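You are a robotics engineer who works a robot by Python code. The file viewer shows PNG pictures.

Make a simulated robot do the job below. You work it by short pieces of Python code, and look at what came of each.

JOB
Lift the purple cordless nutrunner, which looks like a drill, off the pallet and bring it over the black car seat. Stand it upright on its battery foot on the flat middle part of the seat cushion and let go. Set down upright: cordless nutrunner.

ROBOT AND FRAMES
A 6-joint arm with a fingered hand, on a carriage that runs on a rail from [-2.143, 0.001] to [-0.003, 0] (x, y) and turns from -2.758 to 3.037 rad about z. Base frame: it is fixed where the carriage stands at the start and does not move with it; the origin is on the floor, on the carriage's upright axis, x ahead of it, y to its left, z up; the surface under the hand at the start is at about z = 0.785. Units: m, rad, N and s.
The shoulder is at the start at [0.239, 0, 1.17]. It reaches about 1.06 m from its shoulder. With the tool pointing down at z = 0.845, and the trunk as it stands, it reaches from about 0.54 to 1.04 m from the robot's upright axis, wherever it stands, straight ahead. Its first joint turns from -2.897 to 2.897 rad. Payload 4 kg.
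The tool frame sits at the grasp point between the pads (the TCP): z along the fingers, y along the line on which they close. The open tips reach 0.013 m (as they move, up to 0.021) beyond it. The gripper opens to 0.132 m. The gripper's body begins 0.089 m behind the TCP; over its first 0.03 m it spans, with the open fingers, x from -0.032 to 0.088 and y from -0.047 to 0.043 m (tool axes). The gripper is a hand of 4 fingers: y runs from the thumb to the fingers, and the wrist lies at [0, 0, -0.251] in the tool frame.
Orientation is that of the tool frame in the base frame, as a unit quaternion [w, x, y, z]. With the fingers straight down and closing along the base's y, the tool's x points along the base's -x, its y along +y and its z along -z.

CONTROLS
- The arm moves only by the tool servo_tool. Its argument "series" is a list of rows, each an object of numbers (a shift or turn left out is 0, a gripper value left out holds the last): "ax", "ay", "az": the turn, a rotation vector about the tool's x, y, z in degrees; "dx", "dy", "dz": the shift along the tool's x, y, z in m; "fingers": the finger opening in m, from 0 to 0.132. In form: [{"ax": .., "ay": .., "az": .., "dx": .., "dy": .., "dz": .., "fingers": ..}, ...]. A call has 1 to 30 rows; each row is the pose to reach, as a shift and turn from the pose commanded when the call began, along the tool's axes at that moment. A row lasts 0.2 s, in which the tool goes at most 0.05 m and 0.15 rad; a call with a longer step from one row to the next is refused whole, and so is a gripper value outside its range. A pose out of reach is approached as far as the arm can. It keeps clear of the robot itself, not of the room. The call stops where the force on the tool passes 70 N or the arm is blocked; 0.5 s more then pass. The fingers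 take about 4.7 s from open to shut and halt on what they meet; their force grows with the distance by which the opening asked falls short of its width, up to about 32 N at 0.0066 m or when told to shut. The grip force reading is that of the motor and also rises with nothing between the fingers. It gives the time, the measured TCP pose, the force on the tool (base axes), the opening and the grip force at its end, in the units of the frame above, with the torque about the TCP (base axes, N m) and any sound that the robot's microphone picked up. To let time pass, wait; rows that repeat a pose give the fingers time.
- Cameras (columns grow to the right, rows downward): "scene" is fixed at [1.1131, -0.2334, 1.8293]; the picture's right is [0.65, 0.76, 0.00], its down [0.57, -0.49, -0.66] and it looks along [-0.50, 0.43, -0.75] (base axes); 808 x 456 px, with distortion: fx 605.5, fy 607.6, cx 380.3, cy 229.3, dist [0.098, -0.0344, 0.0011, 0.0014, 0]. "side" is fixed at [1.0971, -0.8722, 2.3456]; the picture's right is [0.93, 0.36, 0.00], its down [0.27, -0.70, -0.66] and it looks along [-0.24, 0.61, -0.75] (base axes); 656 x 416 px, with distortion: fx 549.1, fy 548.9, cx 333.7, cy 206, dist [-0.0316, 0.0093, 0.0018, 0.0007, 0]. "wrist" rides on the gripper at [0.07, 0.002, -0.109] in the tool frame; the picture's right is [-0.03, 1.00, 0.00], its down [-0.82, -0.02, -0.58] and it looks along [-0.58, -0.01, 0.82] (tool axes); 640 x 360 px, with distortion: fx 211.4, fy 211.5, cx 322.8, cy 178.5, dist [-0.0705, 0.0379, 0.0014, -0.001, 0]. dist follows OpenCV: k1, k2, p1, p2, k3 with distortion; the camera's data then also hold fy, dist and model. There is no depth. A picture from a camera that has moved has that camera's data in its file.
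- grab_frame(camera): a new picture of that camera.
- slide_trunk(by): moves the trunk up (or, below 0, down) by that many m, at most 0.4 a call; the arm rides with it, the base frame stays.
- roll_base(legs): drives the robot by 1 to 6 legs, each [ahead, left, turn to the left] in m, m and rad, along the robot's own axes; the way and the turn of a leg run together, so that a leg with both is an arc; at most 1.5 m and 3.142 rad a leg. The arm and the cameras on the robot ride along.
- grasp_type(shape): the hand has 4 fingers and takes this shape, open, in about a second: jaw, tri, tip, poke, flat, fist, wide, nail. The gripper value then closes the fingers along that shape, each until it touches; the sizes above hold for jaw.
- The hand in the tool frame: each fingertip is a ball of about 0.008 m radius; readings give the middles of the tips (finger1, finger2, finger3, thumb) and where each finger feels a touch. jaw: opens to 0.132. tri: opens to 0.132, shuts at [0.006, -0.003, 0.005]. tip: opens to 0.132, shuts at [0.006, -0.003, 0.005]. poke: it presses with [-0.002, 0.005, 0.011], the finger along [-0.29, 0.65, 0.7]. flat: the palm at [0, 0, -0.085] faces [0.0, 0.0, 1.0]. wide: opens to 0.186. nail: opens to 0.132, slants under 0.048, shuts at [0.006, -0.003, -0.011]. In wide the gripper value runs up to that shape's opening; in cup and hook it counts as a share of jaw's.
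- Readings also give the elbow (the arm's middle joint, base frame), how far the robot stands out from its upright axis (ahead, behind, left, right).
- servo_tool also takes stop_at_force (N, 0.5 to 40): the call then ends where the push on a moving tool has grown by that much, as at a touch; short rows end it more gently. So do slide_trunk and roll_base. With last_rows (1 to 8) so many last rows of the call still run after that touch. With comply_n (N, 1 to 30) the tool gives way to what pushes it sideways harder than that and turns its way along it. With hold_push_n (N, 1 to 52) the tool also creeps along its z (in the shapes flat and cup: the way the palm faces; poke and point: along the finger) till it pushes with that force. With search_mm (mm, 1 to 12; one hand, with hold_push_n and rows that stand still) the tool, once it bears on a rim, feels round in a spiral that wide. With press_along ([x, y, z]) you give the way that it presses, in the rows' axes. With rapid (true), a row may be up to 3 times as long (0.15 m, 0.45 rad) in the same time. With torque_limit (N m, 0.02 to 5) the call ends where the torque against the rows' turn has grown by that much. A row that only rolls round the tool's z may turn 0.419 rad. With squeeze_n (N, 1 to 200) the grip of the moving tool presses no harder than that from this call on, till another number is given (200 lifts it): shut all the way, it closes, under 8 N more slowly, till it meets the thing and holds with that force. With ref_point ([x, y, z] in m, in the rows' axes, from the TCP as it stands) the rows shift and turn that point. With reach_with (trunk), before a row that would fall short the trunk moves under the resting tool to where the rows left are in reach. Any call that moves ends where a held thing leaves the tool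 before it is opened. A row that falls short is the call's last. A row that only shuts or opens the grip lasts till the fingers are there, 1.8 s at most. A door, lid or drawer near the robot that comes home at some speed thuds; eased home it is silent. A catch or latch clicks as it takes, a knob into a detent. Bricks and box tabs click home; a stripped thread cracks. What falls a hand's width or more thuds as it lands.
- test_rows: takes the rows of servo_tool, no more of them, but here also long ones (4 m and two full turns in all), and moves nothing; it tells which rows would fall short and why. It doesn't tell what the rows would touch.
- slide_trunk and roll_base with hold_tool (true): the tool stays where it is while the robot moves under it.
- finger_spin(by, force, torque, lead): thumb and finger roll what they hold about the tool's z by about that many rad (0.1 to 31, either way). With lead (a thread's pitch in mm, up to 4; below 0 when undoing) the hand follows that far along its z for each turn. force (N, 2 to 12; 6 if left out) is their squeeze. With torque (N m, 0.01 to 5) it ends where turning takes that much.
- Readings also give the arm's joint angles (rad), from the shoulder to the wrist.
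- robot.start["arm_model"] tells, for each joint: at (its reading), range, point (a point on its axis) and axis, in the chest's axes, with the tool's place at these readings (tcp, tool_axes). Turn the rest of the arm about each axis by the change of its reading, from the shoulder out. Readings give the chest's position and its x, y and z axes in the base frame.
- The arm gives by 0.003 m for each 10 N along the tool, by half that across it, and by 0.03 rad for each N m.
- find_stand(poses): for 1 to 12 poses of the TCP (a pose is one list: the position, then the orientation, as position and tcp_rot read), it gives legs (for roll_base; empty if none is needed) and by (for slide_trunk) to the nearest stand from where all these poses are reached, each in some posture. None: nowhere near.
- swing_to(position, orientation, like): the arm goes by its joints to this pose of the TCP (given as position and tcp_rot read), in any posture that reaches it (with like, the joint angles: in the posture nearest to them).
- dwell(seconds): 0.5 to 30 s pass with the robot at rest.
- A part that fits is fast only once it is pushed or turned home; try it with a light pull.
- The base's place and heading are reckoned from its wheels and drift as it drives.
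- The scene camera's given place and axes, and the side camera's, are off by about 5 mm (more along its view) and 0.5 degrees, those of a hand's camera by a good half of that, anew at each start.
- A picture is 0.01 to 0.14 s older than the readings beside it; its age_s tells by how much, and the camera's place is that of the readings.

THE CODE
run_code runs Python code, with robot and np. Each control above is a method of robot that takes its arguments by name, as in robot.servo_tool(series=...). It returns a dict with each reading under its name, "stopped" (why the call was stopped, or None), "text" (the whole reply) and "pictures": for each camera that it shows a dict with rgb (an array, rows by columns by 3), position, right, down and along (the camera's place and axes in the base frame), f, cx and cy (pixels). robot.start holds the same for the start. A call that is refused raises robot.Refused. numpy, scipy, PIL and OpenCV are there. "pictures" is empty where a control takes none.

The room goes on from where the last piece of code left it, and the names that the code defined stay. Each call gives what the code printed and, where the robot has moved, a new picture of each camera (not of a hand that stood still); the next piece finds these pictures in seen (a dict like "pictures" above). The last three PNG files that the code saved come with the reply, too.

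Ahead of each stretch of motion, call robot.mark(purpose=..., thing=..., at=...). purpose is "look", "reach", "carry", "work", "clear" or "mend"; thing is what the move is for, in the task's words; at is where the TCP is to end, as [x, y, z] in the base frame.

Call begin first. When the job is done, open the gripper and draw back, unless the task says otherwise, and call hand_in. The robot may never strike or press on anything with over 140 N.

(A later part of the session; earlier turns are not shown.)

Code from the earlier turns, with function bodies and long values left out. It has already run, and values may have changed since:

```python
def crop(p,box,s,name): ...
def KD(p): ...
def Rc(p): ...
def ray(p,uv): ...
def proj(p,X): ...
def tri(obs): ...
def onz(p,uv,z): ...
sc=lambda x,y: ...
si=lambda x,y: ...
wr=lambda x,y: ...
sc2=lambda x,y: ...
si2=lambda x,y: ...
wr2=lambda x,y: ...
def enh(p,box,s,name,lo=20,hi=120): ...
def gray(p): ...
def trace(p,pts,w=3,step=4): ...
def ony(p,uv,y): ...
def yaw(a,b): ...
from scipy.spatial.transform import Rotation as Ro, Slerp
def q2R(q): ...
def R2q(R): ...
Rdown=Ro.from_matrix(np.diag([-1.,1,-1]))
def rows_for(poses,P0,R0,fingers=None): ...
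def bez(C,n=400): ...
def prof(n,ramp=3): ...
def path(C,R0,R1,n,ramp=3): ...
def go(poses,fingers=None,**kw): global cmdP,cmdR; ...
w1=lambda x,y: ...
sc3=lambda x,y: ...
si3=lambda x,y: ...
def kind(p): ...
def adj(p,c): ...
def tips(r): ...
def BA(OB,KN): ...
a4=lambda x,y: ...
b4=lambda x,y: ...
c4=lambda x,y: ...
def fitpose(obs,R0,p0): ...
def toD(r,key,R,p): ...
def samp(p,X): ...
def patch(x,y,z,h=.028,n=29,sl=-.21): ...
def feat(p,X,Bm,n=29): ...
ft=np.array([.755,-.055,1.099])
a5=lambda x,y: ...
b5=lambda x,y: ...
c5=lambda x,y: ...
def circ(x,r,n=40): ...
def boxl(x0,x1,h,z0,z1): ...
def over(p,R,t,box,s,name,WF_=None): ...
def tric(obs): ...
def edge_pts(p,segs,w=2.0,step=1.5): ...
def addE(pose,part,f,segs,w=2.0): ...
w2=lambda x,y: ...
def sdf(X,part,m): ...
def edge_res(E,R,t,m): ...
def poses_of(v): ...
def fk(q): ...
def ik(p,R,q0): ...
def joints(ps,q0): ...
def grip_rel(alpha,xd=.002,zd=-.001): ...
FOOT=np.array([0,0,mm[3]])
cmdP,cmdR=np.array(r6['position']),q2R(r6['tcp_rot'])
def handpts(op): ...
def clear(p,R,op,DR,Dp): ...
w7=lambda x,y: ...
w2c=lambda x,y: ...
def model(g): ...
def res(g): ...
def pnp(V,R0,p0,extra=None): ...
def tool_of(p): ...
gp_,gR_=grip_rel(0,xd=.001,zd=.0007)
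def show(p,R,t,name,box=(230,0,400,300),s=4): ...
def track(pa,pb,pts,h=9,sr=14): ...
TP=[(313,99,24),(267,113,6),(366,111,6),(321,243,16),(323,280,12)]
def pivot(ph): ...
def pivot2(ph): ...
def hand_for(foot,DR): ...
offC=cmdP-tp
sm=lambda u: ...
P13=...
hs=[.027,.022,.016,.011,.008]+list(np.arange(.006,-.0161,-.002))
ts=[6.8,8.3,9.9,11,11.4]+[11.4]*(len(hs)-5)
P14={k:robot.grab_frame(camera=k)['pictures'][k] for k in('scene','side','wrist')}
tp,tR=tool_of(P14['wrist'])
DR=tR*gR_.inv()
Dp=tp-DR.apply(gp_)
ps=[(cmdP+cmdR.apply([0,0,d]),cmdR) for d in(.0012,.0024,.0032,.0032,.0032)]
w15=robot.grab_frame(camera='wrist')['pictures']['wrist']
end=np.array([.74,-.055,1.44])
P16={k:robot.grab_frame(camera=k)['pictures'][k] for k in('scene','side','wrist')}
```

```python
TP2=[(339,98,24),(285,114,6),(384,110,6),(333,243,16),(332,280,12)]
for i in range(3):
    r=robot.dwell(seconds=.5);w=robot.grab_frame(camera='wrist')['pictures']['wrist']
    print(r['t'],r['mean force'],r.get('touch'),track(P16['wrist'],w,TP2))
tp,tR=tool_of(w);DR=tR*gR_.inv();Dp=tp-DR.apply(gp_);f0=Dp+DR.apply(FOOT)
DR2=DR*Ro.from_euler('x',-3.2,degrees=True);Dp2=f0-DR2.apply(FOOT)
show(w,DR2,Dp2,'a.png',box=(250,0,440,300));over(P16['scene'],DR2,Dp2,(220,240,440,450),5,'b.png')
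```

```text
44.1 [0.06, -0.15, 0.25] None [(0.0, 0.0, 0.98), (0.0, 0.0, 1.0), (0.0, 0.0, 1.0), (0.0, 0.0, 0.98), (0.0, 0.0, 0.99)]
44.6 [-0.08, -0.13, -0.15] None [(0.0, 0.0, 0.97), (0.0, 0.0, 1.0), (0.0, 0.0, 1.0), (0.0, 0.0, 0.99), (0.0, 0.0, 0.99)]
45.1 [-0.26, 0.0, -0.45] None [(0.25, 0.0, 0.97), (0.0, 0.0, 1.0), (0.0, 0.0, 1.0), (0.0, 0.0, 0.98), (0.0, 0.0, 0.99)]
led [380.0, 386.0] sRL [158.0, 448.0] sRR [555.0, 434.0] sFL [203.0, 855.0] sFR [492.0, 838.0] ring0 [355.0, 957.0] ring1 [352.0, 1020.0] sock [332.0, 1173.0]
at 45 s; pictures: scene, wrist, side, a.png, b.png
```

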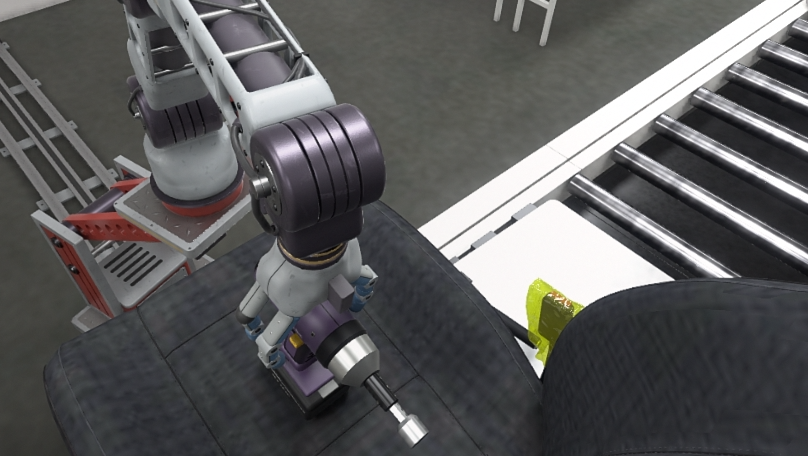

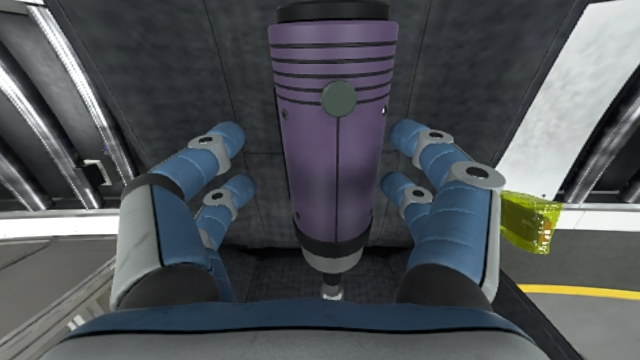

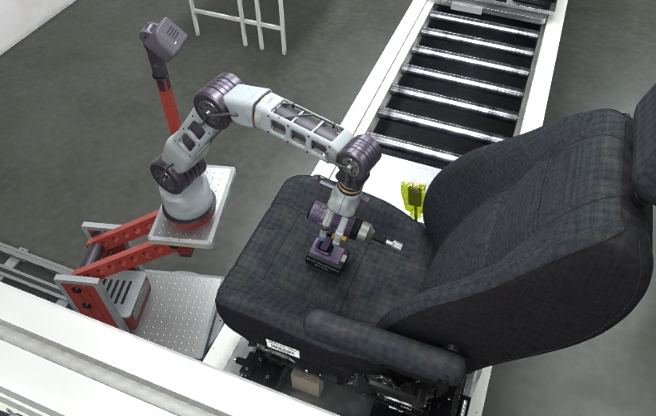

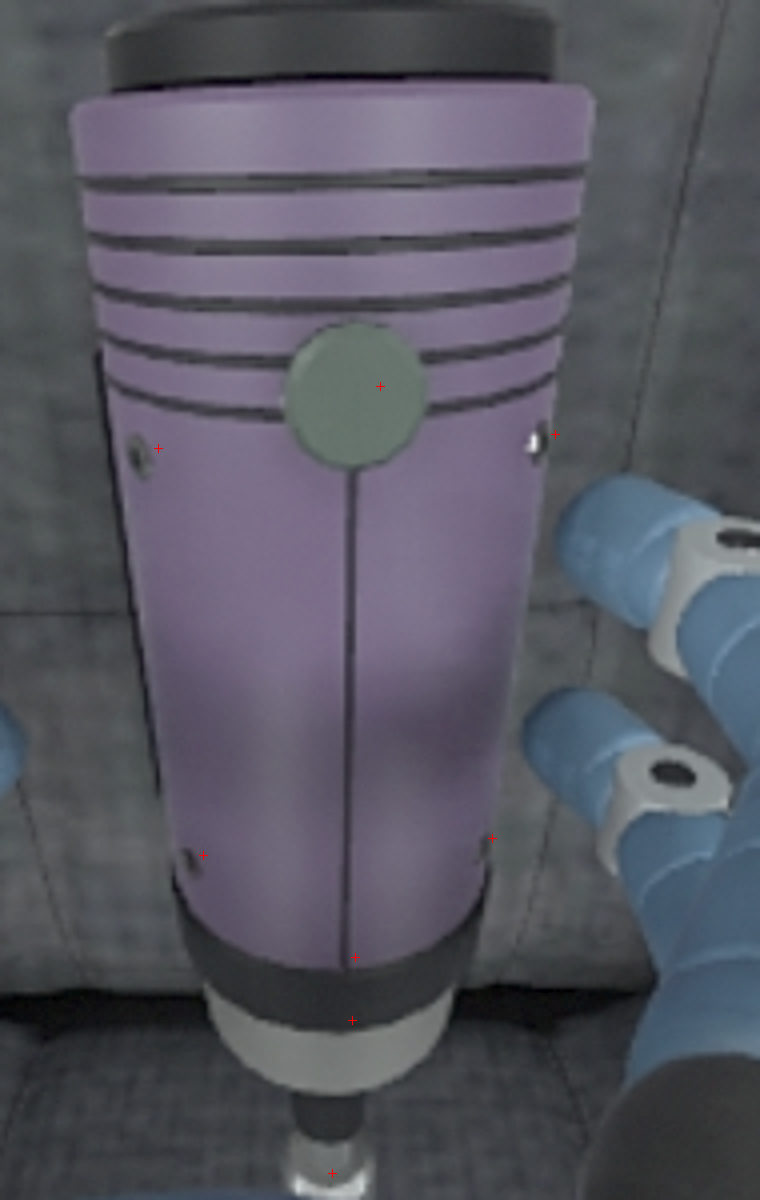

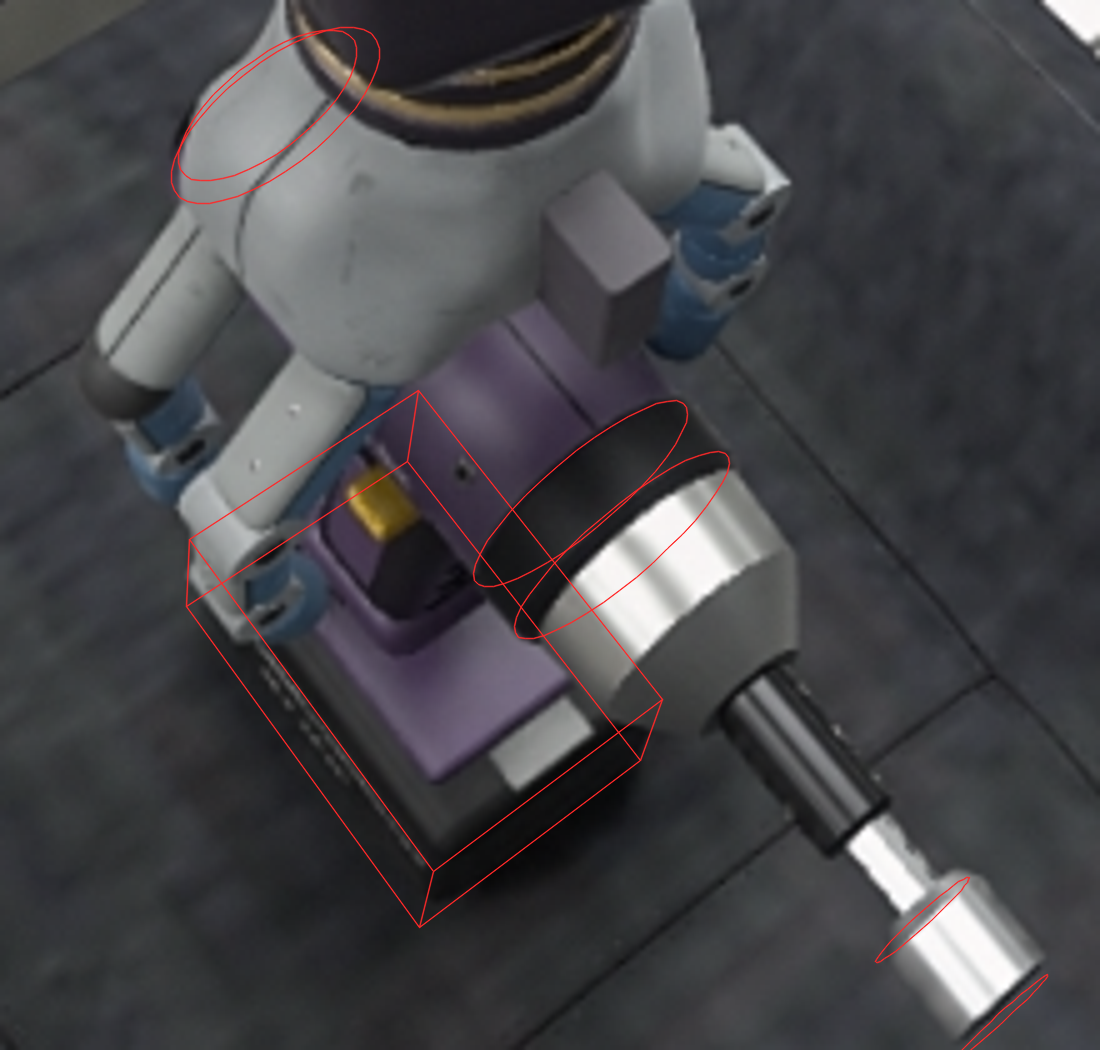

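```python
end=np.array([.74,-.047,1.44])
robot.mark(purpose='clear',thing='cordless nutrunner',at=end.tolist())
ps=path([cmdP,cmdP+cmdR.apply([0,.009,-.05]),cmdP+cmdR.apply([0,.008,-.11]),end],cmdR,Rdown,9,ramp=2)
t=robot.test_rows(series=rows_for(ps,cmdP,cmdR))['text'];print(t)
if t.startswith('every row'):
    r17=go(ps,fingers=np.linspace(.091,.132,9))
    P17={k:robot.grab_frame(camera=k)['pictures'][k] for k in('scene','side','wrist')}
    print(track(P16['scene'],P17['scene'],[(380,390,20),(328,389,10)],sr=10),track(P16['side'],P17['side'],[(385,242,14),(328,258,12)],sr=10))
    crop(P17['scene'],(140,200,500,456),3,'a.png');crop(P17['side'],(230,130,460,330),4,'b.png')
```

```text
every row is in reach
fingertips at the last pose, as now bent (base frame): [[0.722, 0.003, 1.435], [0.758, 0.003, 1.435], [0.758, -0.098, 1.434], [0.721, -0.099, 1.434]]
t: 47.4
position: [0.7397, -0.0493, 1.4394]
tcp_rot: [-0.002, 0.001, 1.0, 0.003]
contact_force: [0.5, 0.6, -0.2]
ft_torque: [0.02, -0.01, -0.03]
opening: 0.1285
grasp_force: 0.0
shape: jaw
fingertips: [[0.018, 0.0738, 0.0053], [-0.0177, 0.0723, 0.0049], [-0.0179, -0.0729, 0.0059], [0.0194, -0.0723, 0.0053]]
joint angles: [0.48, 0.307, 0.0, 1.023, 0.005, 1.815, -1.785]
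elbow: [0.3938, 0.0249, 1.5649]
joints allow a turn about the tool's z of: [4.712, -1.222]
trunk travel left (down, up): [-0.485, 0.143]
robot x, y, heading: [-0.0024, -0.0001, 0.264]
stands out: [0.756, 2.325, 0.744, 0.326]
chest position: [0.2308, 0.0622, 1.1692]
chest axes: [[0.9657, 0.2597, -0.0001], [-0.2597, 0.9657, 0.0], [0.0001, 0.0, 1.0]]
[(0.0, 0.0, 1.0), (0.0, 0.0, 1.0)] [(0.0, 0.0, 1.0), (0.0, 0.0, 0.98)]
at 47 s; pictures: scene, wrist, side, a.png, b.png
```

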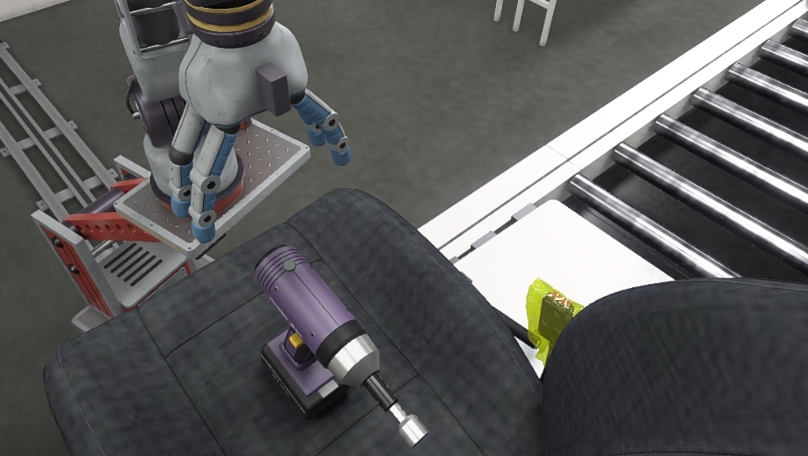

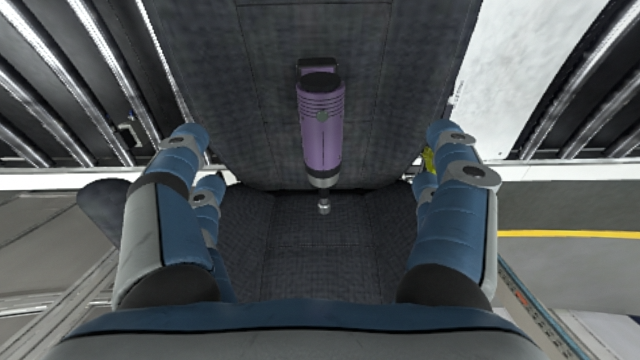

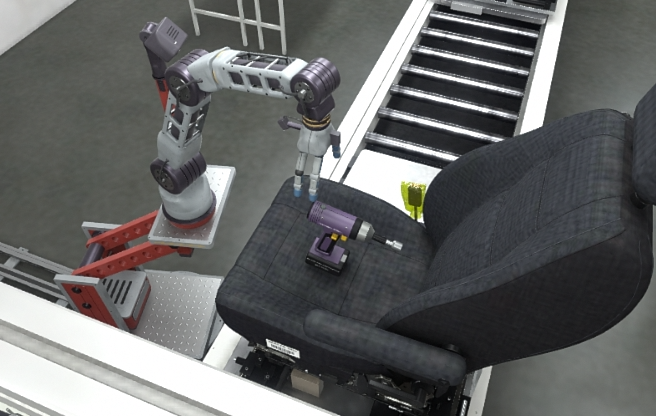

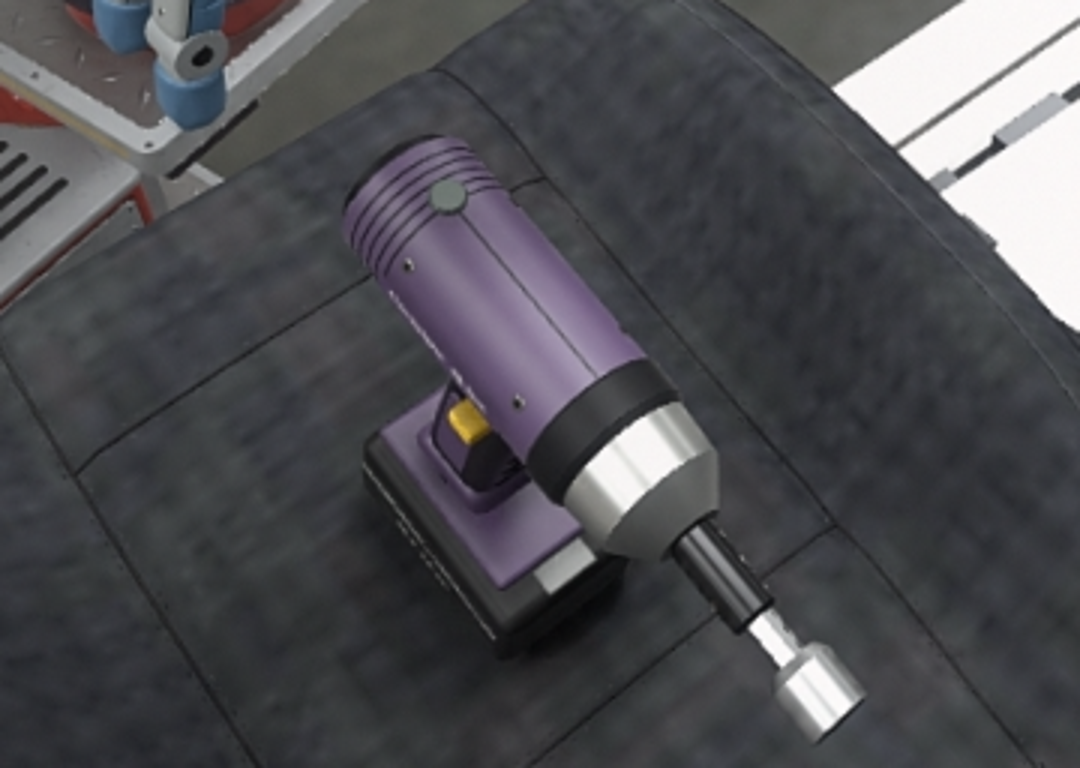

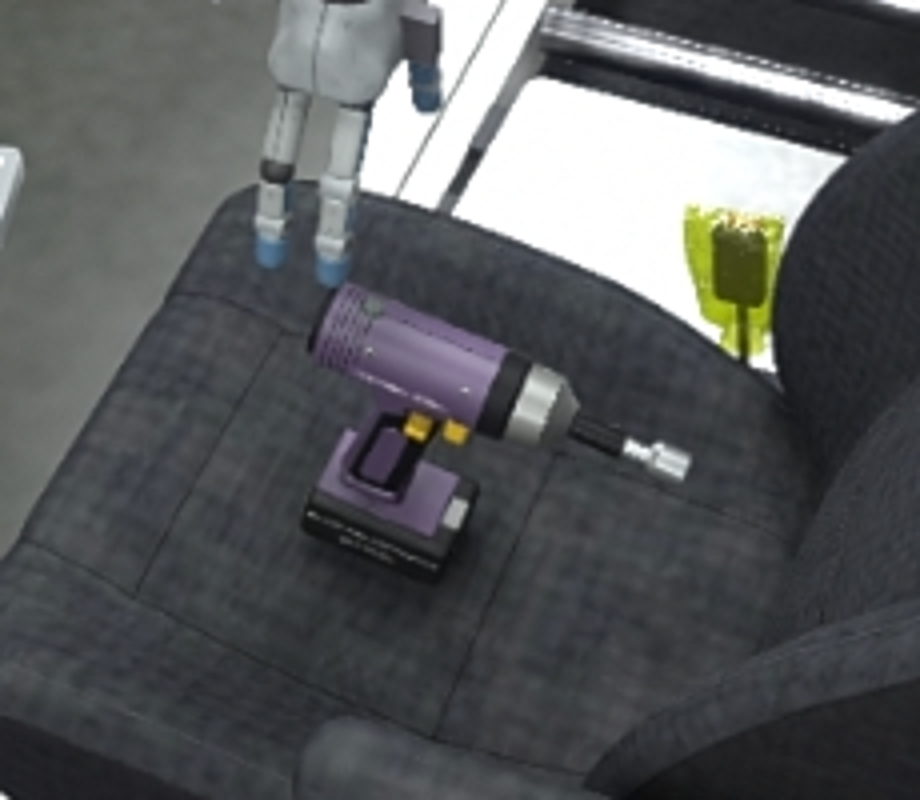

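Request:
hand_in()

```text
Handed in.
```

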